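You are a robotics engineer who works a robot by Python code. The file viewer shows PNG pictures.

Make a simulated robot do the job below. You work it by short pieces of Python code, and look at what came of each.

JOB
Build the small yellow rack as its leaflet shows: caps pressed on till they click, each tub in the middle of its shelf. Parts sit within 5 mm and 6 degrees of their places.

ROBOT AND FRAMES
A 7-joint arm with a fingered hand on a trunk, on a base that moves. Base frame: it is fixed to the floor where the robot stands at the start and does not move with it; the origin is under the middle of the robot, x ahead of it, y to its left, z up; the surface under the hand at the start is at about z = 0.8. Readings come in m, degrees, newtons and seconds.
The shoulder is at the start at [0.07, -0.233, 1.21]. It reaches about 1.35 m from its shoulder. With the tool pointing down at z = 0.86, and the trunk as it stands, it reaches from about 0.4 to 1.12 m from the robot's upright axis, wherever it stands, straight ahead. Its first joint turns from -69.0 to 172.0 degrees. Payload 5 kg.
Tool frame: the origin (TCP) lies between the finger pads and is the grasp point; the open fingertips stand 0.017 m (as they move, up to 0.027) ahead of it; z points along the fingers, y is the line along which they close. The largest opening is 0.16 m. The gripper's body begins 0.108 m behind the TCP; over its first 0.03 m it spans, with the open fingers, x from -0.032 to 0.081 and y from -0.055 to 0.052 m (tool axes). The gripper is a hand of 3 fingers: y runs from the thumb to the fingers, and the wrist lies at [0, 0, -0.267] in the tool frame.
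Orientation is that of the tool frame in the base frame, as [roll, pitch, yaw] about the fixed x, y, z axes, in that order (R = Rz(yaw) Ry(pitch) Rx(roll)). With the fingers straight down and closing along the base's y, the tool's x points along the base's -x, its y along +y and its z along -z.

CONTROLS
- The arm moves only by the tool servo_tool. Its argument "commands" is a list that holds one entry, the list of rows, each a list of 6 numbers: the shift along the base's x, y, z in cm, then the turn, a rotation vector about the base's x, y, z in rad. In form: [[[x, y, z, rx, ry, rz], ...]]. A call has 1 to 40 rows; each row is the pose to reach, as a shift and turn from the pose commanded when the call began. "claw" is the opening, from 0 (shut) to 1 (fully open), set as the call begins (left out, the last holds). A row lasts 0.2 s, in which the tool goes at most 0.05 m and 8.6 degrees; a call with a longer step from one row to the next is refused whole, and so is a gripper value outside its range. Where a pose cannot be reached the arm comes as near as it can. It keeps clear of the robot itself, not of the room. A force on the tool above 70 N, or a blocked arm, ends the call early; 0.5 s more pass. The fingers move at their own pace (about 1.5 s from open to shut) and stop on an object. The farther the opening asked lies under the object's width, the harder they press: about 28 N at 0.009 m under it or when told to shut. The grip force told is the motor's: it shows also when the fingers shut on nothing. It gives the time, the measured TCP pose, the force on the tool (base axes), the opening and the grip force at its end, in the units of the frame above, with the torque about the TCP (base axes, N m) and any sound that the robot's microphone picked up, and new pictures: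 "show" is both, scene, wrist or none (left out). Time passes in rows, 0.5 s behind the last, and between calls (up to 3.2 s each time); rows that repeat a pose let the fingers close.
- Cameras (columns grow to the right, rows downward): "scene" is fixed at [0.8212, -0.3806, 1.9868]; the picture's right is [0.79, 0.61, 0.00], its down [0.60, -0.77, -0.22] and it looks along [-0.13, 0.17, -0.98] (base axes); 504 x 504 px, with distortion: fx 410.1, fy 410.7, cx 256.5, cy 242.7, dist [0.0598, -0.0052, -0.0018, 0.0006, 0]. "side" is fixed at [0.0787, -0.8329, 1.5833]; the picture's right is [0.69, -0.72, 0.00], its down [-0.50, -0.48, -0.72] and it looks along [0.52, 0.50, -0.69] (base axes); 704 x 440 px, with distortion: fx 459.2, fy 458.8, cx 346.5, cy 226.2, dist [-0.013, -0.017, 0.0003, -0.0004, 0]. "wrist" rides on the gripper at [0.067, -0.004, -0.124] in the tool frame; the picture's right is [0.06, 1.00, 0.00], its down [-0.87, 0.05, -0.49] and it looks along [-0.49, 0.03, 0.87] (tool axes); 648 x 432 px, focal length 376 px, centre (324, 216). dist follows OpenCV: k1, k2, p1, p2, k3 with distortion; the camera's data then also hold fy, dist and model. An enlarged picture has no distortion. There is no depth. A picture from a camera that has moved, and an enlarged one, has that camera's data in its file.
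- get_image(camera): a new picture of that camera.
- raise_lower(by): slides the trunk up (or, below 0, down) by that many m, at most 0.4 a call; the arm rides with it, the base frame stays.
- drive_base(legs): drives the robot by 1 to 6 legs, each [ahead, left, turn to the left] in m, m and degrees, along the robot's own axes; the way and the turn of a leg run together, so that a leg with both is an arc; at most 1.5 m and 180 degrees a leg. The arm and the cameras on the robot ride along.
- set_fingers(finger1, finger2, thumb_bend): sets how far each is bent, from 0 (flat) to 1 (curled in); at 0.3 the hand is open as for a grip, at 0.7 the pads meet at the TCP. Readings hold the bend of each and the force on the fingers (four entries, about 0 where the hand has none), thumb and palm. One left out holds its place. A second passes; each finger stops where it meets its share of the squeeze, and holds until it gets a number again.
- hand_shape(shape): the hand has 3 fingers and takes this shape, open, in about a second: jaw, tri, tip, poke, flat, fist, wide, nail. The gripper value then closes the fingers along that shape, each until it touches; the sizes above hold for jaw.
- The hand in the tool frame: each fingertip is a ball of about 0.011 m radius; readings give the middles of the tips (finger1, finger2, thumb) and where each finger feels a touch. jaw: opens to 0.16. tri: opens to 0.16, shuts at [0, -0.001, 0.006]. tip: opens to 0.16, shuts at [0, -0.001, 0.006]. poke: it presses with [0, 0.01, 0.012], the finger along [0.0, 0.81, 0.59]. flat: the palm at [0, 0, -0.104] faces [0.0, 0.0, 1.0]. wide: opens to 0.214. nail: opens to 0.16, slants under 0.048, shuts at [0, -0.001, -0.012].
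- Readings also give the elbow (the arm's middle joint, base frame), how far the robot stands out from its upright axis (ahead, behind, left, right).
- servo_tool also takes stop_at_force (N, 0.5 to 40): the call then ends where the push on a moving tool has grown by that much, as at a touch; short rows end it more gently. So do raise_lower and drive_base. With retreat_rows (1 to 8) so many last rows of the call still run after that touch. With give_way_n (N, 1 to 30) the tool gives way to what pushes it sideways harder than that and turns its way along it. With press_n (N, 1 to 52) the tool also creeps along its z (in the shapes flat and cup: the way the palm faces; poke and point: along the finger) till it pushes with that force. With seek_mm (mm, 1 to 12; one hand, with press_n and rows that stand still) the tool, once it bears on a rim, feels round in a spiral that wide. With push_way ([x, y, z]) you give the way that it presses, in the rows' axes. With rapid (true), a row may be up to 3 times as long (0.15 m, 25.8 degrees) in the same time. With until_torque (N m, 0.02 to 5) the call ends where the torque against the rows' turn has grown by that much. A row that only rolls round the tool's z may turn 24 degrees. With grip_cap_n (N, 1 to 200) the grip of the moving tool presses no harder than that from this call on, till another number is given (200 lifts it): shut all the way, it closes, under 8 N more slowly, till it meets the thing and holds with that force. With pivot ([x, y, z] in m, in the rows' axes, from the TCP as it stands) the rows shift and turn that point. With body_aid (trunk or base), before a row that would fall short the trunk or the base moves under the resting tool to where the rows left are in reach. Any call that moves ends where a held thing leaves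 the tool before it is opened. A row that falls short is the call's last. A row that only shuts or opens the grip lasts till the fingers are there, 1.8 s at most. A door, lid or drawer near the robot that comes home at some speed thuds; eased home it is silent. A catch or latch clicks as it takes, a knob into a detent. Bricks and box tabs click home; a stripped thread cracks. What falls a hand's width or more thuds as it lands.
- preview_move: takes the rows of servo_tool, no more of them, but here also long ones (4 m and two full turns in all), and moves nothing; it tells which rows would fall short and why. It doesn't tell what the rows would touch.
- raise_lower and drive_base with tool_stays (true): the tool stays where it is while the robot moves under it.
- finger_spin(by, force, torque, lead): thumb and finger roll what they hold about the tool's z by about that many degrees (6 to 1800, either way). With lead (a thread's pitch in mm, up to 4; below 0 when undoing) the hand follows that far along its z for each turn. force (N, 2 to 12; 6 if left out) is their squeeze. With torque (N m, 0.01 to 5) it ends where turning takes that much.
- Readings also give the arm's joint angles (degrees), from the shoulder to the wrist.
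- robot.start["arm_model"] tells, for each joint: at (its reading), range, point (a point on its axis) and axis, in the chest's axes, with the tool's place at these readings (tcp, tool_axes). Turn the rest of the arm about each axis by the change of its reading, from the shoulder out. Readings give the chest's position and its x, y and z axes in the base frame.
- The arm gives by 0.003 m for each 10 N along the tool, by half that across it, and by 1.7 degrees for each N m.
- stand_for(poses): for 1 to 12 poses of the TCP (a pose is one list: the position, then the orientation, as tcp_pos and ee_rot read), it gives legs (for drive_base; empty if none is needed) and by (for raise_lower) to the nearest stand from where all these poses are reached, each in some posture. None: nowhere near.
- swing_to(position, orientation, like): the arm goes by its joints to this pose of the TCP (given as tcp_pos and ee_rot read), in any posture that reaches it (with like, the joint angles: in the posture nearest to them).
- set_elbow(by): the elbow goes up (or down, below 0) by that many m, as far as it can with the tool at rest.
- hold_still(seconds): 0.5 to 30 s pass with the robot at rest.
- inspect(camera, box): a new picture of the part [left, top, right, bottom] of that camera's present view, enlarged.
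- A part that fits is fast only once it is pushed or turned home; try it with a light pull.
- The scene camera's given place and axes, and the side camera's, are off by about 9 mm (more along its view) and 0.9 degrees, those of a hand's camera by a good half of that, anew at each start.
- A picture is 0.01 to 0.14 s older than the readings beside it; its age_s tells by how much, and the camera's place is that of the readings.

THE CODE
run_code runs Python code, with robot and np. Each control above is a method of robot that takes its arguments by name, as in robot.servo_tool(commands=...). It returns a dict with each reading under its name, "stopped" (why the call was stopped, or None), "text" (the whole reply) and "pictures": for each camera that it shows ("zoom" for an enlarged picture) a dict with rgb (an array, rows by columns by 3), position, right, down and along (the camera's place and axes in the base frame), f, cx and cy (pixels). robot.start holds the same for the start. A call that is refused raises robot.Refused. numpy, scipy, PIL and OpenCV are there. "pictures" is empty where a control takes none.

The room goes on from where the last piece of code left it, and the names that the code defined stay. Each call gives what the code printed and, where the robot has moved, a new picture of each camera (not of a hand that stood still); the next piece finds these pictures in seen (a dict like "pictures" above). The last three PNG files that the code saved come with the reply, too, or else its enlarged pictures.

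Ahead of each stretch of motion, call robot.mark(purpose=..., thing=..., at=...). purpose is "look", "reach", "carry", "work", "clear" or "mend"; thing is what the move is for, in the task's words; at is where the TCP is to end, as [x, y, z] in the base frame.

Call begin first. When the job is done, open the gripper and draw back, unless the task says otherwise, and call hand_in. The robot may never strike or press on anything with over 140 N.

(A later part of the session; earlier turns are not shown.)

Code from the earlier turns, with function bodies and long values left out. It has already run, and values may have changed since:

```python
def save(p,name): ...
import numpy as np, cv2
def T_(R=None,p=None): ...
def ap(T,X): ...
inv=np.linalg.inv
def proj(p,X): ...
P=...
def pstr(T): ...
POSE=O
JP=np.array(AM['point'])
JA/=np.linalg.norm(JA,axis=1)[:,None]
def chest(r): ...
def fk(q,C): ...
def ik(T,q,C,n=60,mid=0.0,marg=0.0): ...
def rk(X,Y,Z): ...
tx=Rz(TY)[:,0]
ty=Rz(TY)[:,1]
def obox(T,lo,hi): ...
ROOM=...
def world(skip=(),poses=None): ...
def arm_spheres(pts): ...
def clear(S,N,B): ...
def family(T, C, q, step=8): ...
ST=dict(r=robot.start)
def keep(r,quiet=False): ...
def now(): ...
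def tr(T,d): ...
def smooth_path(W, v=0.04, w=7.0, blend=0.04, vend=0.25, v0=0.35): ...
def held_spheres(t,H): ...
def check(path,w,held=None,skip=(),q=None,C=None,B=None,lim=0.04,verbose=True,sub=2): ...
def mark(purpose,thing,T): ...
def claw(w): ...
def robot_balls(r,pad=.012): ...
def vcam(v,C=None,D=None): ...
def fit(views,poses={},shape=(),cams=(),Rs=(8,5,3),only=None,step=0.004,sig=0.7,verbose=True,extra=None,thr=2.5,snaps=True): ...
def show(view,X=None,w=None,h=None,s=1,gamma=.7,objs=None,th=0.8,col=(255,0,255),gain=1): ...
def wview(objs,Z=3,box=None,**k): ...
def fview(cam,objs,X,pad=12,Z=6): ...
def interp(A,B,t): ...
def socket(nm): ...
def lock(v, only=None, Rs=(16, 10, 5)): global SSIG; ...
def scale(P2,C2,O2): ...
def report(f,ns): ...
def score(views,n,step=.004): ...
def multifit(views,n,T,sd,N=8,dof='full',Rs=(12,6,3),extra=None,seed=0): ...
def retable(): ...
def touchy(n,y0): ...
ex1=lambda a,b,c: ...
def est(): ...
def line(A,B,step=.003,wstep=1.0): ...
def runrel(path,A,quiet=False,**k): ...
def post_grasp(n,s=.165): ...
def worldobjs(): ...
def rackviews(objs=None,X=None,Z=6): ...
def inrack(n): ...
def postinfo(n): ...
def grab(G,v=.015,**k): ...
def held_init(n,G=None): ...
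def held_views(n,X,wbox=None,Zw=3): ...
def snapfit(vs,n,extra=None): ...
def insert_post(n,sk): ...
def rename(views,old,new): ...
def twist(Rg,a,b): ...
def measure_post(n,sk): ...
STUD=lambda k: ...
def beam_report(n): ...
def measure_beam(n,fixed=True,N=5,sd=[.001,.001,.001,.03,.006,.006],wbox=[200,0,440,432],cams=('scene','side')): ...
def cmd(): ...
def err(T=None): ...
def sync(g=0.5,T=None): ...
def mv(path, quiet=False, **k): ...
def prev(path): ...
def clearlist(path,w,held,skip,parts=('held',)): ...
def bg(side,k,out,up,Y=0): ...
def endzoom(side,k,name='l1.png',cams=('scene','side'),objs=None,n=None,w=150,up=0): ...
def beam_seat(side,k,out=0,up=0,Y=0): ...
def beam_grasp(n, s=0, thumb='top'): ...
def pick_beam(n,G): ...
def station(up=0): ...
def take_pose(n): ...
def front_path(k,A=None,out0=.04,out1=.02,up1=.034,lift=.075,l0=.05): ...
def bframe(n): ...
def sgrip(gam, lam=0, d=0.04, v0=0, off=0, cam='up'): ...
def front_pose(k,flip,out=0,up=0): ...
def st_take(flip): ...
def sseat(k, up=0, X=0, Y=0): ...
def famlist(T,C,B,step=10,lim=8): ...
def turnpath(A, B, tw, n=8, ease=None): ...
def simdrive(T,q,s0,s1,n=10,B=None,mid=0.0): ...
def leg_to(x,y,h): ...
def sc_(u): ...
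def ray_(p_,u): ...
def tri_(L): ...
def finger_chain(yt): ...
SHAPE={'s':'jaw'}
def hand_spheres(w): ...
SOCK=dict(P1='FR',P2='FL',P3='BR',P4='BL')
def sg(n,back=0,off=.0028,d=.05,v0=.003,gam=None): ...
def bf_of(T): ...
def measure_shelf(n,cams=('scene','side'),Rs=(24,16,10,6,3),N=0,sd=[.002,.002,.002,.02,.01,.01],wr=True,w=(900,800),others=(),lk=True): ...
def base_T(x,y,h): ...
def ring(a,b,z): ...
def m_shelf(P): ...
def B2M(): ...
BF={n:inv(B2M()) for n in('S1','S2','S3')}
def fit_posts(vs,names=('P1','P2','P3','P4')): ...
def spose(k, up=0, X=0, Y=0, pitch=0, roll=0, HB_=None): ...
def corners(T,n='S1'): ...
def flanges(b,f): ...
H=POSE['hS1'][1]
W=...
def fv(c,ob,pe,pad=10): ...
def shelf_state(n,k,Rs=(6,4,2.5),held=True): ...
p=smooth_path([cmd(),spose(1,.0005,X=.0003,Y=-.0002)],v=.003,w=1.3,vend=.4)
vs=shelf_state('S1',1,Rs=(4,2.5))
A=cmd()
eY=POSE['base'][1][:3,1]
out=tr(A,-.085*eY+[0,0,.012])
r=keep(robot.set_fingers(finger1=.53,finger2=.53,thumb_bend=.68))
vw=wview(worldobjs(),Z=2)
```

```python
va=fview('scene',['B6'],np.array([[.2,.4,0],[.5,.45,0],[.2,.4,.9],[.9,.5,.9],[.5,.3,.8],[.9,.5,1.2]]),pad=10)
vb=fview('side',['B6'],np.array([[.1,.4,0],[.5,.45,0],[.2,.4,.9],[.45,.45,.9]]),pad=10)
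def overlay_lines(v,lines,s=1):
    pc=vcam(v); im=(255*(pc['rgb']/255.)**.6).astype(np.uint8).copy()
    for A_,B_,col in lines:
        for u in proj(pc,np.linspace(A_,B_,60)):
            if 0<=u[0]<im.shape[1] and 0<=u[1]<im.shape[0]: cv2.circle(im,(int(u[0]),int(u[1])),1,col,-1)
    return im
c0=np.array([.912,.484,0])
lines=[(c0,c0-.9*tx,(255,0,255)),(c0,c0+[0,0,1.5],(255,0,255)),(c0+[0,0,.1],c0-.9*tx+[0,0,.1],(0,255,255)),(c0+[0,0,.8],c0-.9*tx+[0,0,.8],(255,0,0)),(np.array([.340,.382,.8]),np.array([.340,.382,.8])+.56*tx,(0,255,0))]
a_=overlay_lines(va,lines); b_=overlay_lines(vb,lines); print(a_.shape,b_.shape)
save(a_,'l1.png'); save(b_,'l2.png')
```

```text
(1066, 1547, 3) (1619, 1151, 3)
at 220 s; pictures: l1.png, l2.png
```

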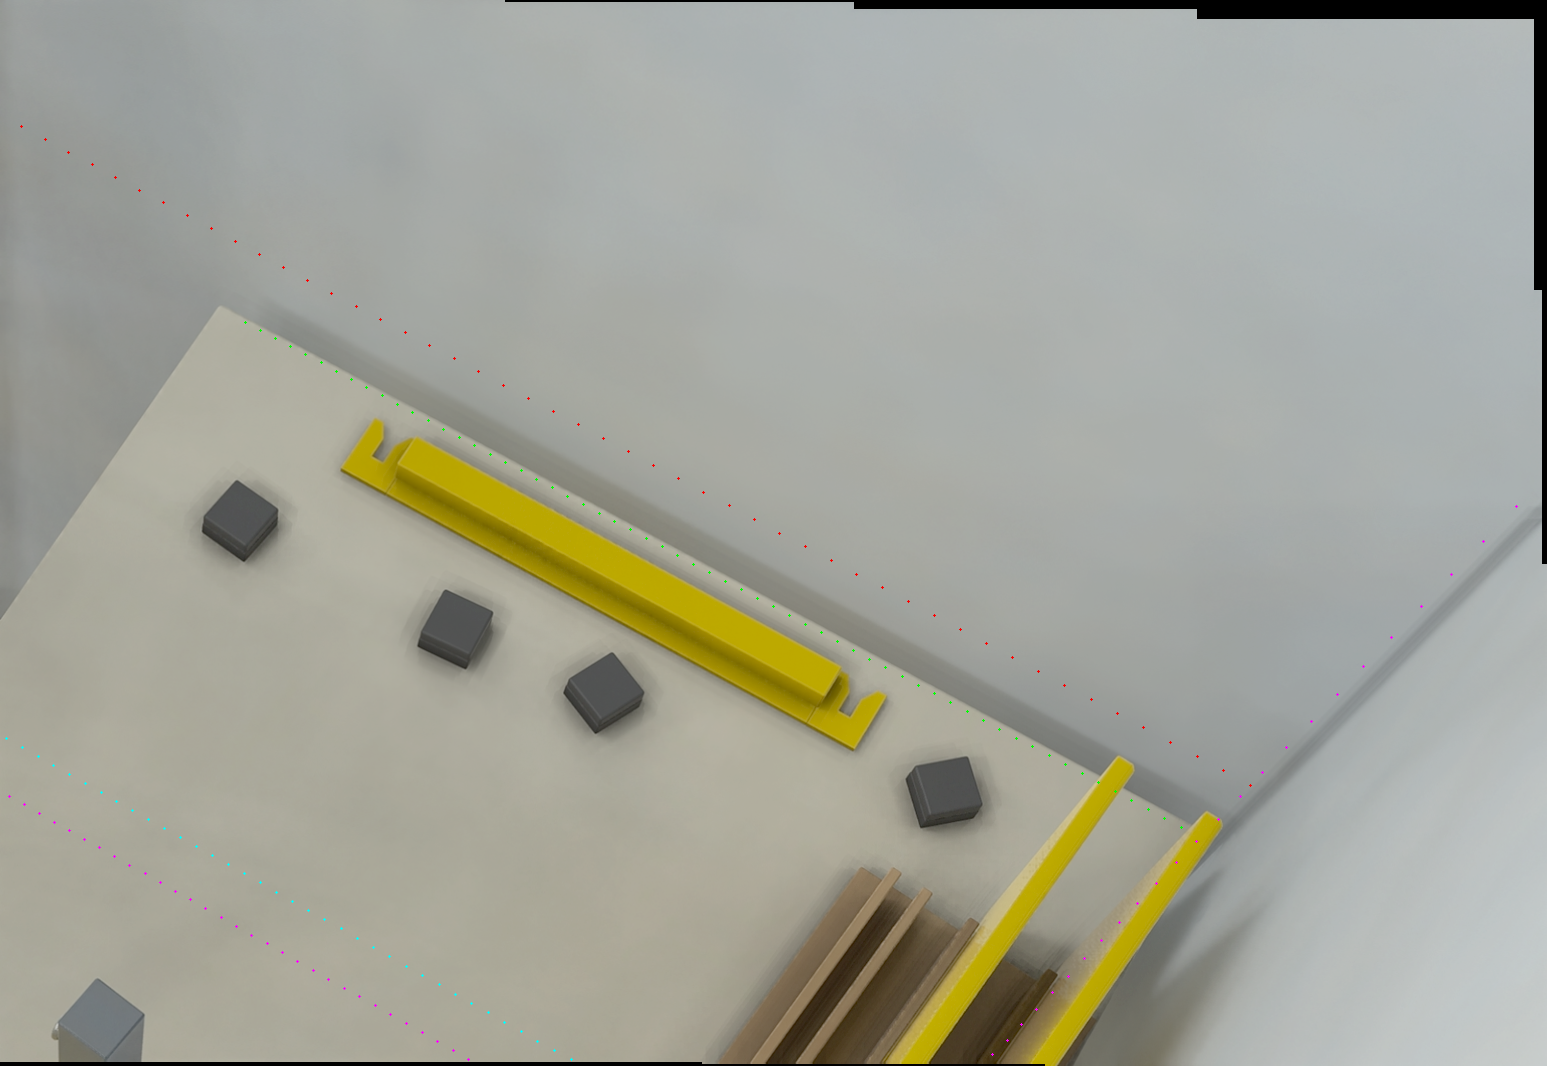

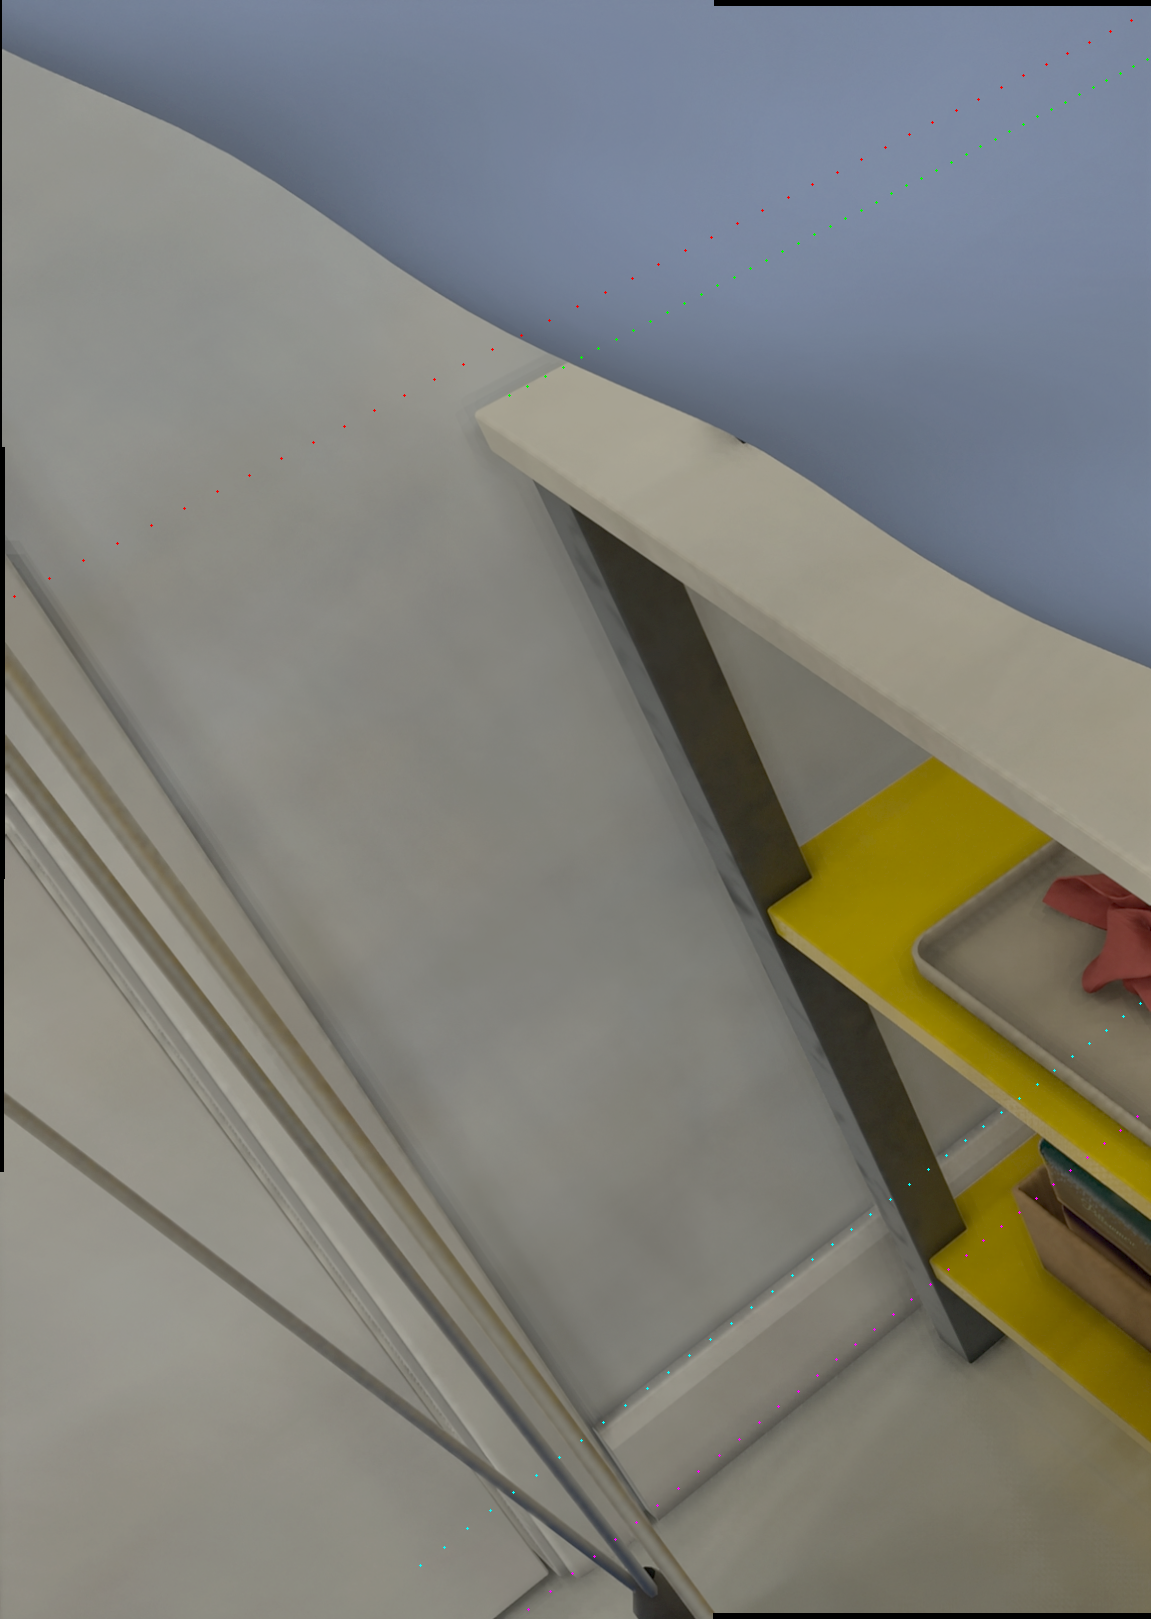

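```python
SHAPE['s']='jaw'
G6=beam_grasp('B6',0); print(pstr(G6))
A=cmd(); eY=POSE['base'][1][:3,1]
a1=tr(A,-.02*eY+[0,0,.009]); out=tr(A,-.088*eY+[0,0,.014])
p1=smooth_path([A,a1,out],v=.025,blend=.008,vend=.8)
up1=tr(out,-.02*eY+[0,0,.08]); 
Hov=tr(G6,-.055*ty+[0,0,.16])
m1=T_(interp(out,Hov,.30)[:3,:3],[.55,-.41,1.23]); m2=T_(interp(out,Hov,.75)[:3,:3],[.56,-.10,1.25]); m3=T_(Hov[:3,:3],[.58,.16,1.15])
p2=smooth_path([out,up1,m1,m2,m3,Hov],v=.048,w=8,blend=.05,v0=.5)
qs=check(p1,.012,skip=['S1']); 
qs=check(p2+line(Hov,tr(G6,[0,0,.05]),.03)+[G6],.05,skip=['B6'],q=qs[-1]); print(qs[::3].round())
clearlist(p2,.05,None,['B6'],parts=('tip','finger','cam','palm','flange','wrist'))
prev(p1+p2)
```

```text
[0.5853 0.3772 0.8184] [ 179.8     0.   -173.95]
rows 5 ikbad [] margin 9 q7 78.0 92.0 qend [ -5.  70. -63.  69.  75.  71.  92.] {'wrist': '17mm B3l@0', 'finger': '20mm P1@0', 'tip': '29mm P1@3', 'palm': '15mm B1l@0', 'cam': '33mm B5h1@0', 'flange': '32mm B3l@3'}
rows 32 ikbad [18, 19, 20, 21, 22, 23, 24, 25, 26, 27, 28, 29, 30, 31] margin 0 q7 65.0 100.0 qend [-66. 147.  39. 120. -27.  -4.  92.] {'wrist': '17mm left@30', 'finger': '1mm left@30', 'tip': '0mm table@31', 'palm': '13mm left@30', 'flange': '27mm left@30'}
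[[ -7.  74. -61.  73.  74.  70.  91.]
 [ -8.  96. -65.  95.  61.  60.  77.]
 [ -7. 120. -64. 111.  49.  52.  71.]
 [-14. 138. -47. 128.  29.  33.  65.]
 [-18. 145. -17. 135.   2.  17.  79.]
 [-36. 145.  20. 132. -26.  10.  95.]
 [-66. 147.  59. 120. -61.   8.  99.]
 [-66. 147.  51. 118. -44.   4.  97.]
 [-66. 147.  44. 118. -31.   2.  94.]
 [-66. 147.  45. 121. -34.  -6.  95.]
 [-66. 147.  34. 117. -16.   0.  88.]]
0:tip/S1 22  1:tip/P1s1 32  2:tip/P1 37  3:tip/P3s2 32  4:tip/P3s2 25  5:tip/P3 37  6:tip/P3 40  7:tip/P3 42  8:finger/P3 45  9:finger/P3 65  10:finger/P3 96  11:tip/P4 94  12:tip/P4 76  13:tip/P4 60  14:tip/P4 50  15:finger/P4 59  16:finger/P4 82  17:finger/P4 118  21:finger/left 143  22:finger/left 111  23:finger/left 85  24:finger/left 67  25:finger/left 55
preview: would fall short: row 24, 25, 26, 27, 28, 29, 30, 31 (row 24: joint 1, 2 at its end (1 is at the shoulder); short by 0.005 m and 1.0 degrees; another posture of the arm reaches the last pose; with body_aid the robot looks for a place from which the rows are in reach)
at 220 s; pictures: scene, wrist, side
```

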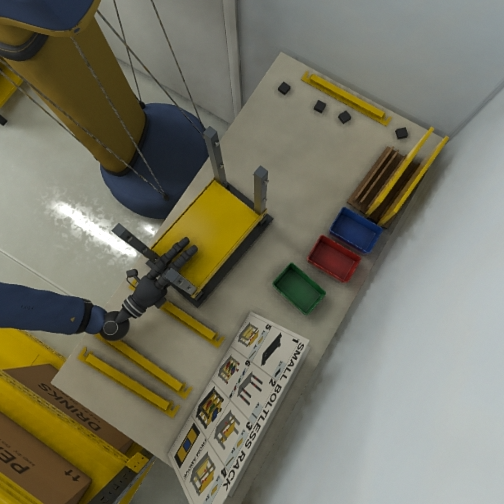

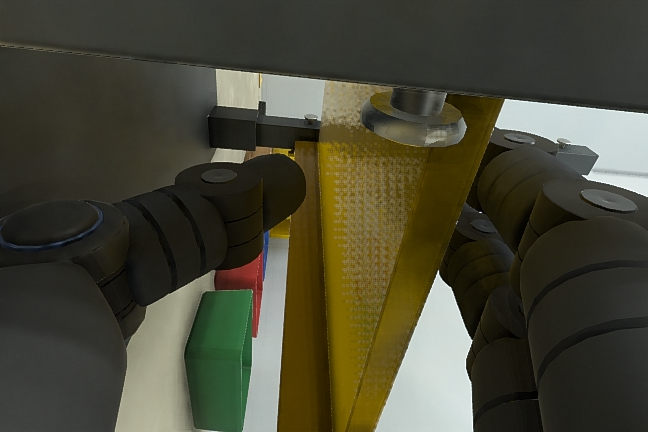

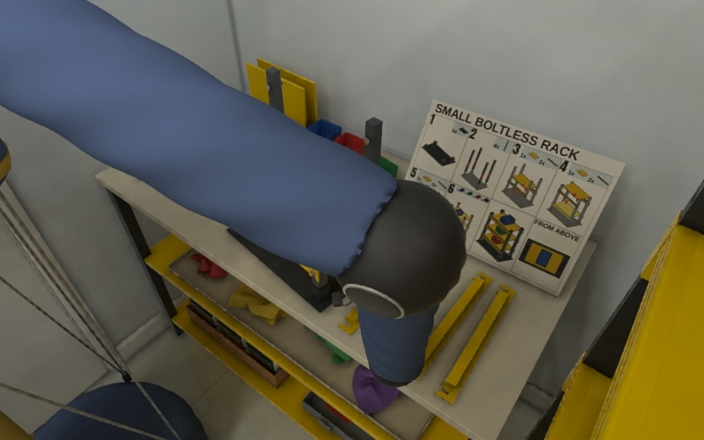

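```python
C=chest(ST['r']); Bw=world(['B6'])
print(JA.round(2),JP.round(3))
for nm_,T in(('G6',G6),('Hov',Hov),('m2',m2),('m1',m1)):
    print(nm_); famlist(T,C,Bw,lim=0)
```

```text
[[ 0.   -1.    0.  ]
 [ 0.42 -0.   -0.91]
 [ 0.9   0.12  0.42]
 [-0.42 -0.04  0.91]
 [ 0.85  0.33  0.41]
 [-0.37  0.93 -0.  ]
 [ 0.01 -0.   -1.  ]] [[ 0.065 -0.145  0.001]
 [ 0.065 -0.233  0.001]
 [ 0.217 -0.213  0.072]
 [ 0.566 -0.13   0.236]
 [ 0.461  0.282  0.208]
 [ 0.497  0.296  0.122]
 [ 0.498  0.296  0.067]]
G6
   [  92   -8 -144   76  -37   13  105] elb [0.55 0.09 1.5 ] m 2 wrist (20, 'left')
   [  87   -3 -133   75  -48    7   97] elb [0.57 0.05 1.46] m 14 wrist (17, 'left')
   [  81    1 -121   73  -58    0   90] elb [0.58 0.01 1.4 ] m 24 wrist (17, 'left')
   [  75    4 -109   71  -67   -8   83] elb [ 0.58 -0.01  1.35] m 17 wrist (18, 'left')
   [ 68   6 -96  69 -74 -17  77] elb [ 0.56 -0.03  1.29] m 9 wrist (20, 'left')
   [ 61   6 -83  67 -81 -28  73] elb [ 0.54 -0.04  1.24] m 2 wrist (23, 'left')
   --
Hov
   [ 109   -3 -144   94  -35   16  110] elb [0.56 0.03 1.66] m 3 wrist (76, 'left')
   [ 103    3 -133   93  -47   11  104] elb [ 0.59 -0.01  1.61] m 13 wrist (74, 'left')
   [  96    8 -122   91  -59    6   98] elb [ 0.61 -0.05  1.55] m 25 wrist (72, 'left')
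   [  89   12 -110   90  -70   -1   93] elb [ 0.62 -0.08  1.48] m 14 wrist (72, 'left')
   [ 81  13 -98  88 -80  -8  89] elb [ 0.62 -0.1   1.42] m 3 wrist (72, 'left')
   --
m2
   [ 144   70 -144  135  -54   13   80] elb [ 0.4  -0.64  1.66] m 3 None 
   [ 133   73 -129  135  -61   12   79] elb [ 0.41 -0.65  1.62] m 9 None 
   [ 121   75 -114  135  -66   12   79] elb [ 0.41 -0.65  1.58] m 9 None 
   [108  76 -99 135 -70  11  79] elb [ 0.42 -0.65  1.55] m 9 None 
   [ 95  76 -84 134 -74  11  79] elb [ 0.42 -0.65  1.52] m 9 None 
   [ 82  76 -70 134 -78  10  78] elb [ 0.43 -0.64  1.49] m 6 None 
   [ 70  74 -55 134 -82  10  78] elb [ 0.43 -0.64  1.46] m 1 None 
   --
m1
   [ 133  121 -117  109  -80   43   25] elb [ 0.08 -0.73  1.31] m 4 elbow (107, 'unit')
   [ 119  118 -113  110  -68   48   28] elb [ 0.07 -0.75  1.38] m 16 elbow (89, 'unit')
   [ 105  116 -107  111  -56   51   31] elb [ 0.07 -0.76  1.44] m 28 elbow (78, 'unit')
   [  90  115 -101  112  -44   53   35] elb [ 0.07 -0.77  1.49] m 31 elbow (74, 'unit')
   [ 76 115 -95 113 -33  55  39] elb [ 0.08 -0.77  1.55] m 31 elbow (74, 'unit')
   [ 62 115 -89 113 -21  56  44] elb [ 0.1  -0.76  1.6 ] m 30 elbow (79, 'unit')
   [ 49 116 -83 113  -8  57  49] elb [ 0.12 -0.75  1.65] m 30 elbow (87, 'unit')
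   [ 35 117 -77 113   5  57  54] elb [ 0.15 -0.73  1.69] m 30 elbow (100, 'unit')
   [ 22 118 -73 113  18  56  59] elb [ 0.19 -0.71  1.72] m 28 elbow (117, 'unit')
   [  9 120 -69 113  31  55  65] elb [ 0.23 -0.69  1.75] m 26 elbow (138, 'unit')
   [ -4 122 -65 112  45  53  70] elb [ 0.28 -0.66  1.77] m 24 wrist (137, 'unit')
   [-16 125 -63 111  59  50  74] elb [ 0.34 -0.62  1.78] m 21 wrist (131, 'unit')
   [-29 129 -61 110  73  46  78] elb [ 0.4  -0.57  1.78] m 11 wrist (124, 'unit')
   --
at 220 s; pictures: none, as the robot has not moved
```

```python
def simswing(q0,q1,w,skip,C=None,n=20,held=None):
    C=chest(ST['r']) if C is None else C; B=world(skip); HS,HN=hand_spheres(w); best={}; X=[]
    if held: Hs=held_spheres(*held); HS=np.r_[HS,Hs]; HN=HN+['held']*len(Hs)
    for t in np.linspace(0,1,n+1):
        q=q0+(q1-q0)*t; F,pts,ax=fk(q,C); S,N=arm_spheres(pts); S=np.r_[S,np.c_[ap(F,HS[:,:3]),HS[:,3]]]; X.append(F[:3,3])
        for k,(d,o) in clear(S,N+HN,B).items():
            if k not in best or d<best[k][0]: best[k]=(d,o,round(t,2))
    X=np.array(X); d=(X[-1]-X[0])/np.linalg.norm(X[-1]-X[0]); dev=np.linalg.norm(np.cross(X-X[0],d),axis=1).max()
    print('dev',round(dev,3),'zmin',X[:,2].min().round(3),'mid',X[n//2].round(2),{k:'%dmm %s@%s'%(d*1000,o,t) for k,(d,o,t) in best.items()})
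m1=T_(interp(out,Hov,.25)[:3,:3],[.55,-.42,1.27])
p2=smooth_path([out,up1,m1],v=.048,w=8,blend=.04,v0=.5)
q1_=check(p1,.012,skip=['S1'],verbose=False)[-1]; qs=check(p2,.05,skip=['B6'],q=q1_); qa=qs[-1]
for Tm in(T_(Hov[:3,:3],[.58,.15,1.25]),T_(Hov[:3,:3],[.58,.22,1.15]),Hov):
    qb,e=ik(Tm,np.array([100,12,-124,100,-58,8,98.]),C,n=30); print(qb.round(),e); simswing(qa,qb,.08,['B6'])
    check(smooth_path([Tm,Hov,tr(G6,[0,0,.05]),G6]),.027,skip=['B6'],q=qb)
```

```text
rows 10 ikbad [] margin 8 q7 78.0 92.0 qend [ -4. 123. -67. 110.  57.  55.  79.] {'wrist': '51mm B4l@0', 'tip': '23mm S1@0', 'flange': '63mm B3l@0'}
[ 121.   27. -118.  116.  -67.   19.  101.] 7.966444481896884e-05
dev 0.164 zmin 1.097 mid [0.58 0.   1.1 ] {'fore': '10mm P3@0.5', 'wrist': '-53mm P3@0.4', 'finger': '-18mm P4@0.45', 'tip': '-16mm P4@0.4', 'elbow': '86mm unit@0.25', 'palm': '-33mm P4@0.5', 'cam': '2mm P1@0.25', 'flange': '-41mm P4@0.55'}
rows 15 ikbad [] margin 17 q7 87.0 101.0 qend [  79.    2. -117.   72.  -61.   -2.   87.] {'finger': '5mm left@14', 'wrist': '17mm left@14', 'tip': '0mm table@14', 'palm': '13mm left@14', 'flange': '27mm left@14', 'fore': '63mm left@13'}
[ 112.   20. -120.  109.  -63.   12.  102.] 6.388426496360115e-07
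dev 0.171 zmin 1.035 mid [0.58 0.02 1.03] {'fore': '-23mm P3@0.5', 'wrist': '-50mm P4s2@0.6', 'finger': '-18mm P4@0.45', 'tip': '-20mm P4@0.4', 'elbow': '88mm unit@0.25', 'palm': '-42mm P4@0.5', 'cam': '-4mm P1s2@0.25', 'flange': '-50mm P4@0.55'}
rows 12 ikbad [] margin 21 q7 88.0 102.0 qend [  79.    2. -118.   72.  -60.   -2.   88.] {'wrist': '17mm left@11', 'finger': '5mm left@11', 'palm': '13mm left@11', 'tip': '0mm table@11', 'flange': '27mm left@11', 'fore': '63mm left@10'}
[  98.    7. -124.   91.  -57.    7.   99.] 1.0313995621344916e-05
dev 0.209 zmin 0.888 mid [0.57 0.01 0.9 ] {'fore': '-51mm P4@0.7', 'wrist': '-53mm P4@0.6', 'finger': '-21mm P3@0.2', 'tip': '-16mm P4@0.4', 'elbow': '79mm P3@0.65', 'palm': '-34mm P4@0.5', 'cam': '-4mm P1@0.3', 'flange': '-44mm P4@0.55', 'upper': '95mm P1@0.65'}
rows 7 ikbad [] margin 24 q7 88.0 98.0 qend [  80.    2. -119.   73.  -59.   -1.   88.] {'tip': '0mm table@6', 'fore': '62mm left@5', 'wrist': '17mm left@6', 'finger': '5mm left@6', 'palm': '13mm left@6', 'flange': '27mm left@6'}
at 220 s; pictures: none, as the robot has not moved
```

```python
def elbow_move(T,q,dz,C=None):
    C=chest(ST['r']) if C is None else C
    fam=family(T,C,np.array(q,float),3); i=int(np.argmin([np.abs(f-q).max() for f in fam])); z=np.array([fk(f,C)[1][3][2] for f in fam]); goal=z[i]+dz
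    best=[]
    for sg_ in(1,-1):
        j=i
        while 0<=j+sg_<len(fam) and (z[j+sg_]-z[j])*np.sign(dz)>0 and (goal-z[j])*np.sign(dz)>0: j+=sg_
        best.append((abs(z[j]-goal),j))
    return fam[min(best)[1]]
for m1 in(T_(interp(out,Hov,.25)[:3,:3],[.55,-.43,1.22]),T_(interp(out,Hov,.5)[:3,:3],[.55,-.46,1.15]),T_(interp(out,Hov,.15)[:3,:3],[.58,-.43,1.24])):
    p2=smooth_path([out,up1,m1],v=.048,w=8,blend=.04,v0=.5); qa=check(p2,.05,skip=['B6'],q=q1_)[-1]; print('elbow',fk(qa,C)[1][3].round(2))
    for dz in(0,-.1,-.2):
        q=elbow_move(m1,qa,dz) if dz else qa
        W=[m1]+([T_(m1[:3,:3],[.56,-.43,1.24])] if m1[2,3]<1.21 else [])+[T_(interp(out,Hov,.55)[:3,:3],[.60,-.10,1.26]),T_(Hov[:3,:3],[.59,.18,1.14]),Hov,G6]
        print('  ',dz,q.round(),end=' '); check(smooth_path(W,v=.048,w=8,blend=.05),.027,skip=['B6'],q=q,lim=0)
```

```text
rows 9 ikbad [] margin 9 q7 75.0 92.0 qend [ -6. 119. -67. 108.  56.  55.  75.] {'wrist': '51mm B4l@0', 'tip': '22mm S1@0', 'flange': '63mm B3l@0'}
elbow [ 0.3  -0.67  1.74]
   0 [ -6. 119. -67. 108.  56.  55.  75.] rows 24 ikbad [13, 14, 15, 16, 17, 18, 19, 20, 21, 22, 23] margin 0 q7 68.0 99.0 qend [-66. 147.  40. 120. -29.  -4.  93.] {'wrist': '17mm left@23', 'tip': '0mm table@23', 'flange': '27mm left@23'}
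   -0.1 [ 42. 115. -85. 110.   7.  61.  55.] rows 24 ikbad [] margin 1 q7 53.0 96.0 qend [  77.    3. -113.   72.  -64.   -5.   85.] {'fore': '65mm left@23', 'wrist': '17mm left@23', 'tip': '0mm table@23', 'flange': '27mm left@23'}
   -0.2 [ 42. 115. -85. 110.   7.  61.  55.] rows 24 ikbad [] margin 1 q7 53.0 96.0 qend [  77.    3. -113.   72.  -64.   -5.   85.] {'fore': '65mm left@23', 'wrist': '17mm left@23', 'tip': '0mm table@23', 'flange': '27mm left@23'}
rows 9 ikbad [] margin 9 q7 55.0 91.0 qend [-12. 126. -60. 112.  27.  45.  55.] {'wrist': '54mm B4l@0', 'tip': '23mm S1@0', 'flange': '66mm B3l@0'}
elbow [ 0.32 -0.62  1.8 ]
   0 [-12. 126. -60. 112.  27.  45.  55.] rows 25 ikbad [14, 15, 16, 17, 18, 19, 20, 21, 22, 23, 24] margin 0 q7 56.0 99.0 qend [-66. 147.  40. 120. -29.  -4.  93.] {'tip': '0mm table@24', 'wrist': '17mm left@24', 'flange': '27mm left@24'}
   -0.1 [ 31. 116. -71. 112. -18.  46.  38.] rows 25 ikbad [] margin 1 q7 39.0 96.0 qend [  77.    3. -113.   72.  -64.   -5.   85.] {'fore': '65mm left@24', 'tip': '0mm table@24', 'wrist': '17mm left@24', 'flange': '27mm left@24'}
   -0.2 [ 37. 115. -74. 112. -23.  45.  36.] rows 25 ikbad [] margin 1 q7 37.0 96.0 qend [  77.    3. -113.   72.  -64.   -5.   85.] {'fore': '65mm left@24', 'tip': '0mm table@24', 'wrist': '17mm left@24', 'flange': '27mm left@24'}
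rows 9 ikbad [] margin 8 q7 86.0 92.0 qend [ -2. 112. -66. 102.  66.  58.  88.] {'wrist': '53mm B4l@0', 'tip': '21mm P3@5', 'flange': '65mm B3l@0'}
elbow [ 0.29 -0.7   1.68]
   0 [ -2. 112. -66. 102.  66.  58.  88.] rows 24 ikbad [13, 14, 15, 16, 17, 18, 19, 20, 21, 22, 23] margin 0 q7 71.0 99.0 qend [-66. 147.  40. 120. -29.  -4.  93.] {'wrist': '17mm left@23', 'tip': '0mm table@23', 'flange': '27mm left@23'}
   -0.1 [ 48. 111. -91. 105.  22.  66.  68.] rows 24 ikbad [] margin 1 q7 58.0 96.0 qend [  77.    3. -113.   72.  -64.   -5.   85.] {'fore': '65mm left@23', 'wrist': '17mm left@23', 'tip': '0mm table@23', 'flange': '27mm left@23'}
   -0.2 [ 48. 111. -91. 105.  22.  66.  68.] rows 24 ikbad [] margin 1 q7 58.0 96.0 qend [  77.    3. -113.   72.  -64.   -5.   85.] {'fore': '65mm left@23', 'wrist': '17mm left@23', 'tip': '0mm table@23', 'flange': '27mm left@23'}
at 220 s; pictures: none, as the robot has not moved
```

```python
m1=T_(interp(out,Hov,.3)[:3,:3],[.55,-.43,1.235])
p2=smooth_path([out,up1,m1],v=.048,w=8,blend=.04,v0=.5)
if prev(p1+p2):
    r=mv(p1); print(r['fingertips'],r['finger forces'])
    if not r['stopped']:
        mark('reach','beam for level 2, back',G6)
        r=mv(p2,claw=claw(.027)); print(r['shape'],r['fingertips'],r['elbow'])
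```

```text
preview: every row is in reach
t 222.1 stop None | tcp [0.5355, -0.404, 0.9021] err [-1.9  0.6 -3.5] [-0.04  0.18 -0.01] F [0.3, -0.6, -0.3] M [-0.01, -0.01, -0.01] w 0.0471 g 0.2 q [-7, 70, -60, 70, 72, 72, 90] {}
[[0.0151, 0.0452, 0.0062], [-0.0149, 0.0432, 0.0062], [-0.0008, -0.0161, 0.0049]] [0.0, 0.0, 0.0, 0.0, 0.0, 0.1]
t 225.3 stop None | tcp [0.5458, -0.4296, 1.2342] err [-4.2  0.4 -0.8] [ 0.21 -0.06  0.03] F [0.6, 0.5, 0.6] M [0.0, 0.0, -0.01] w 0.0002 g 0.1 q [-7, 123, -67, 110, 53, 54, 72] {}
flat [[0.0154, 0.0311, 0.0195], [-0.0146, 0.03, 0.021], [-0.0005, 0.0239, 0.0026]] [0.2971, -0.6314, 1.7869]
at 225 s; pictures: scene, wrist, side
```

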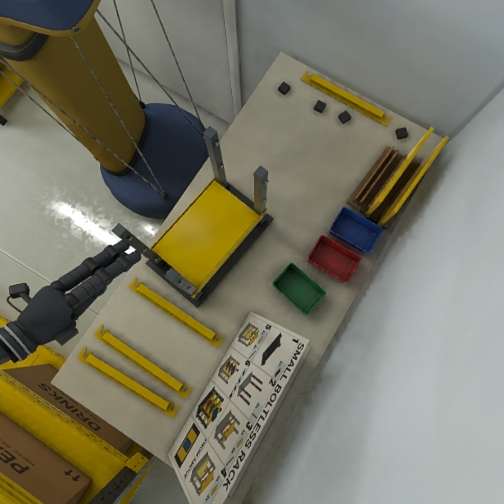

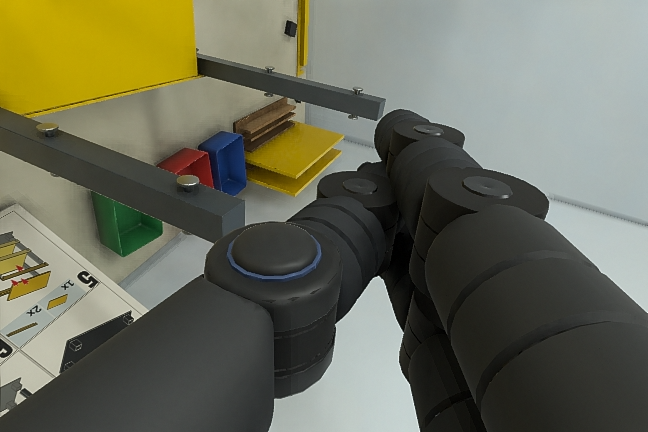

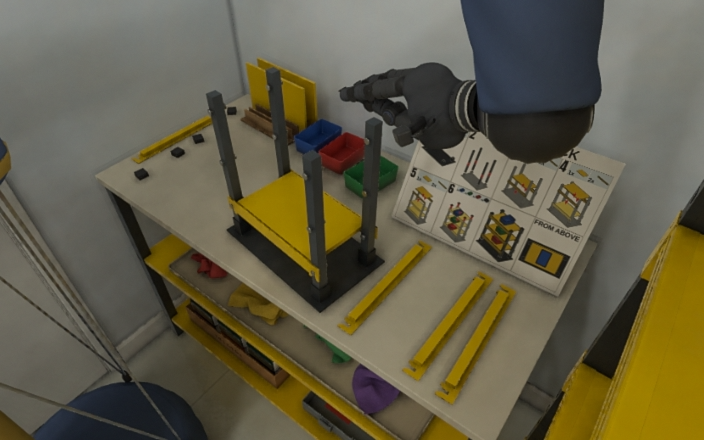

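```python
r=keep(robot.hand_shape(shape='jaw'))
r=keep(robot.set_elbow(by=-.18)); print(r['elbow'],r['shape'],r['fingertips'])
print('moved',pstr(inv(cmd())@now()))
def rack_check(names,shelves=(),base=True):
    ob=worldobjs(); pe=np.array([rk(x,y,z) for x in(-.1,.1) for y in(-.17,.17) for z in(0,.37)])
    vs=[fv('scene',ob,pe,6),fv('side',ob,pe,6)]
    if base:
        b0=POSE['base'][1].copy(); fit(vs,{'base':'plane'},only=['base'],Rs=(5,3,2.5)); D=POSE['base'][1]@inv(b0); print('base moved',pstr(inv(b0)@POSE['base'][1]))
        for n in list(SOCK)+list(names)+list(shelves): POSE[n][1]=D@POSE[n][1]
    fit_posts(vs)
    fit(vs,{n:'full' for n in list(names)+list(shelves)},only=list(names)+list(shelves),Rs=(4,3,2.5))
    for n in list(names)+list(shelves): print(n,pstr(inv(POSE['base'][1])@POSE[n][1]))
    save(np.hstack([show(vs[0],rk(0,0,.18),1100,1100,.8)[:880,:880],show(vs[1],rk(0,0,.18),1300,1300,880/1300)[:880,:880]]),'l1.png'); return vs
vr=rack_check(['B2','B5'],['S1'])
```

```text
t 226.2 stop None | tcp [0.5458, -0.4298, 1.2341] [114.9, 4.5, 176.9] F [-0.4, -0.3, 0.3] M [-0.06, 0.02, 0.02] w 0.1597 g 0.0 q [-7.3, 123.4, -66.9, 110.4, 53.0, 53.8, 72.5] {}
t 230.7 stop None | tcp [0.5455, -0.4299, 1.2351] [114.8, 4.5, 176.8] F [0.1, -0.4, 0.2] M [0.01, 0.02, 0.03] w 0.1594 g 0.1 q [64.0, 116.3, -89.4, 112.1, -22.9, 58.2, 42.1] {}
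[0.08, -0.7516, 1.6037] jaw [[0.014, 0.09, 0.0051], [-0.0153, 0.0909, 0.0067], [-0.0005, -0.0915, 0.0047]]
moved [ 0.0045  0.0003 -0.0003] [-0.31 -0.1  -0.01]
fit  sc:193/0.30 si:175/0.55
base moved [0.0005 0.     0.    ] [0. 0. 0.]
fit  sc:466/0.47 si:218/0.49
P1 offset at Z= {110: [-0.2, 0.1], 230: [-0.5, 0.2], 367: [-0.9, 0.4]}
P2 offset at Z= {110: [-0.2, 0.1], 230: [-0.5, -0.1], 367: [-0.9, -0.3]}
P3 offset at Z= {110: [0.5, -0.1], 230: [1.3, -0.2], 367: [2.3, -0.3]}
P4 offset at Z= {110: [-0.0, 0.4], 230: [0.1, 0.3], 367: [0.2, 0.2]}
fit  sc:301/0.13 si:186/0.24
B2 [ 0.0844 -0.0005  0.1122] [-2.99 -0.87 90.02]
B5 [-0.0841 -0.0001  0.1126] [ -2.83   0.05 -89.99]
S1 [ 0.0004 -0.0014  0.103 ] [ 0.3  -1.19  0.1 ]
at 231 s; pictures: scene, wrist, side, l1.png
```

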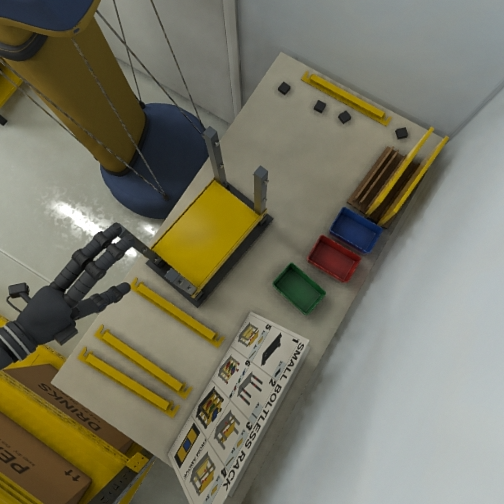

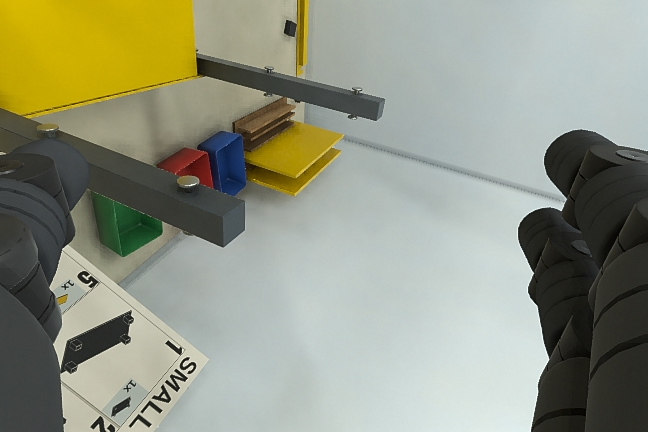

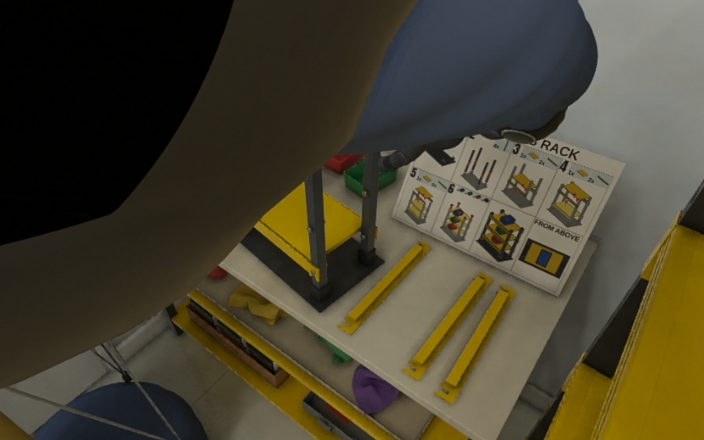

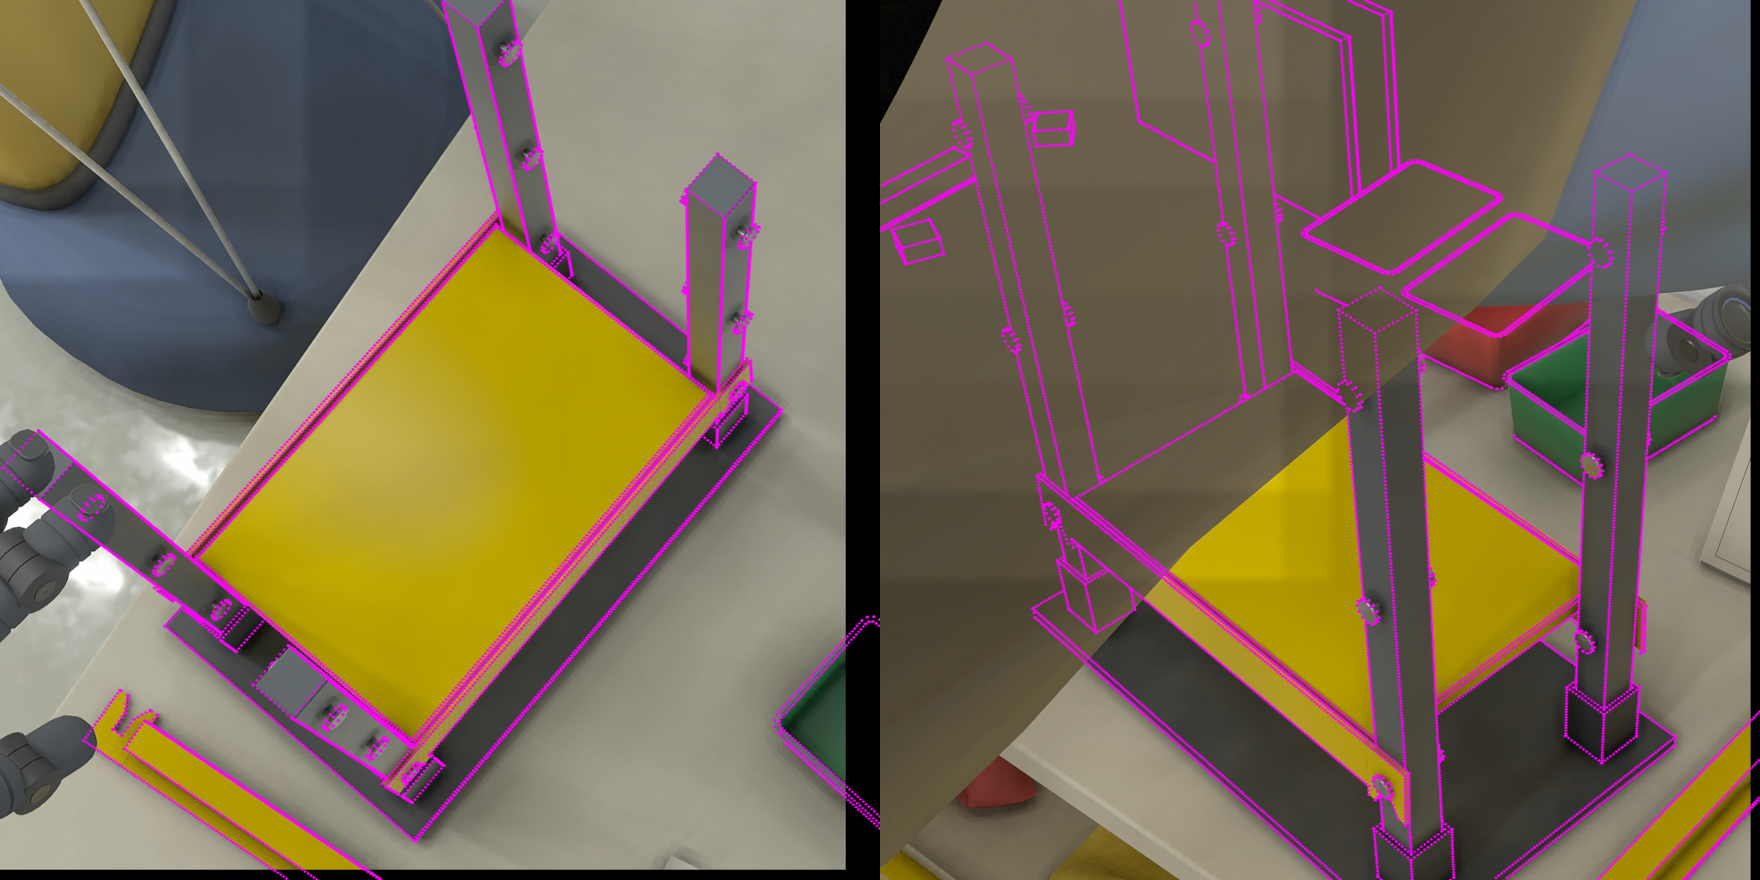

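```python
ROOM['sidecam']=obox(T_(None,[.0787,-.8329,1.5833]),[-.01,-.01,-.01],[.01,.01,.01])
sync(.7)
G6=beam_grasp('B6',0)
Hov=tr(G6,-.012*ty+[0,0,.055])
W=[cmd(),T_(interp(cmd(),G6,.45)[:3,:3],[.60,-.12,1.26]),T_(G6[:3,:3],[.59,.16,1.16]),tr(G6,-.04*ty+[0,0,.16]),Hov]
p=smooth_path(W,v=.048,w=8,blend=.05)
qs=check(p+[G6],.027,skip=['B6']); print(qs[::2].round())
print([fk(q,chest(ST['r']))[1][3].round(2).tolist() for q in qs[:6]])
clearlist(p,.027,None,['B6'],parts=('tip','finger','cam','palm','flange','wrist'))
prev(p+[G6])
```

```text
rows 24 ikbad [] margin 1 q7 43.0 96.0 qend [  78.    3. -114.   72.  -63.   -4.   86.] {'fore': '-1mm sidecam@0', 'elbow': '-17mm sidecam@0', 'upper': '63mm sidecam@0', 'finger': '5mm left@23', 'tip': '0mm table@23', 'palm': '13mm left@23', 'wrist': '17mm left@23', 'flange': '27mm left@23'}
[[  63.  115.  -87.  114.  -25.   54.   43.]
 [  62.  111.  -78.  121.  -32.   41.   48.]
 [  62.  102.  -67.  127.  -43.   28.   56.]
 [  64.   88.  -58.  129.  -60.   17.   66.]
 [  71.   70.  -59.  129.  -77.    7.   76.]
 [  85.   55.  -77.  125.  -83.    1.   87.]
 [  96.   38.  -95.  117.  -82.    3.   94.]
 [  97.   26. -103.  108.  -79.    3.   96.]
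 [  94.   19. -108.  100.  -73.    1.   96.]
 [  90.   11. -111.   90.  -70.    0.   94.]
 [  85.    7. -113.   82.  -66.   -2.   91.]
 [  82.    5. -113.   78.  -65.   -3.   89.]]
[[0.09, -0.76, 1.6], [0.11, -0.76, 1.6], [0.13, -0.76, 1.59], [0.16, -0.76, 1.58], [0.21, -0.75, 1.56], [0.26, -0.74, 1.53]]
0:tip/P3 55  1:finger/P3 50  2:finger/P3 51  3:finger/P3 67  4:finger/P3 93  5:tip/P4 98  6:tip/P4 71  7:tip/P4 54  8:tip/P4 45  9:finger/P4 55  10:finger/P4 80  11:finger/P4 114  16:finger/left 121  17:finger/left 89  18:finger/left 58  19:finger/left 37  20:finger/left 27  21:finger/left 20  22:finger/left 16
preview: every row is in reach
at 231 s; pictures: scene, wrist, side
```

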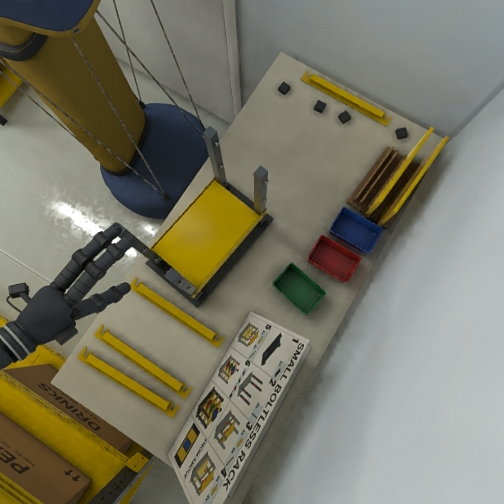

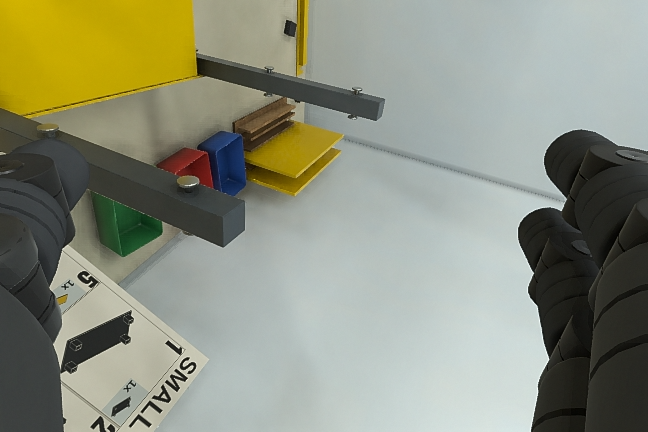

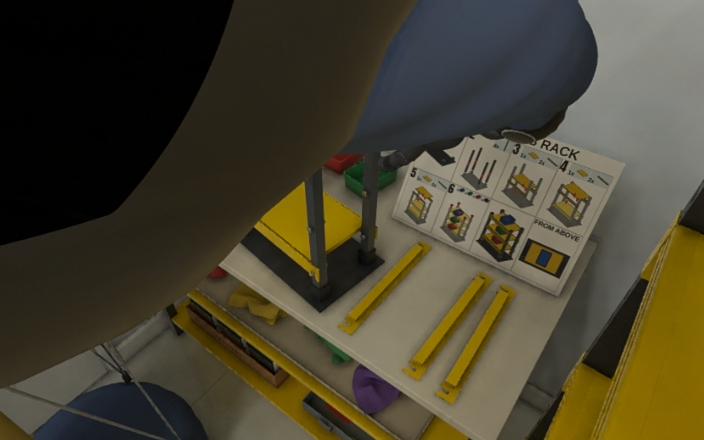

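```python
check(p[:7],.16,skip=['B6'])
r=mv(p+[p[-1]]*2,claw=claw(.027)); print(r['shape'],r['fingertips'],r['elbow'])
ob=['B6','C1','C2','C3','C4']
vw=wview(ob,Z=2); lock(vw,['C1','C2','C3','C4','B6'])
print('est-now',((est()[:3,3]-now()[:3,3])*1000).round(1),'est rel G6',pstr(inv(G6)@est()))
save(show(vw),'l2.png')
vr=rack_check(['B2','B5'],['S1'],base=False)
```

```text
rows 7 ikbad [] margin 14 q7 43.0 66.0 qend [ 64.  88. -58. 129. -60.  17.  66.] {'fore': '-1mm sidecam@0', 'elbow': '-17mm sidecam@0', 'upper': '63mm sidecam@0', 'finger': '24mm P3@3', 'tip': '20mm P3@2'}
t 236.7 stop None | tcp [0.5922, 0.3667, 0.8717] err [ 5.6  1.4 -1.7] [-0.23  0.28 -0.15] F [-0.4, 1.3, -0.9] M [-0.05, -0.02, -0.02] w 0.0268 g 0.0 q [84, 5, -117, 80, -62, -1, 91] {'mean force': [0.23, 0.07, -0.03]}
jaw [[0.0147, 0.0247, 0.0054], [-0.0142, 0.0245, 0.006], [0.0005, -0.025, 0.0042]] [0.6001, -0.0086, 1.4397]
fit  wr:127/0.24
snap [-0.7745  0.4242  0.6884] [-0.4476 -0.1336  0.0161]
est-now [-1.6  0.4  0.8] est rel G6 [-0.0043 -0.0105 -0.0541] [0.64 0.19 0.09]
fit  sc:522/0.54 si:590/0.56
P1 offset at Z= {110: [-0.2, 0.1], 230: [-0.5, 0.2], 367: [-0.9, 0.3]}
P2 offset at Z= {110: [-0.2, 0.1], 230: [-0.5, -0.1], 367: [-0.9, -0.4]}
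P3 offset at Z= {110: [0.7, -0.0], 230: [1.7, -0.1], 367: [2.9, -0.1]}
P4 offset at Z= {110: [-0.0, 0.4], 230: [0.0, 0.4], 367: [0.1, 0.3]}
fit  sc:303/0.15 si:276/0.21
B2 [0.0845 0.0001 0.1124] [-2.94 -0.07 90.14]
B5 [-0.0842 -0.      0.1125] [ -2.77   0.03 -89.98]
S1 [ 0.0004 -0.0015  0.1028] [ 0.19 -1.11  0.11]
at 237 s; pictures: scene, wrist, side, l2.png, l1.png
```

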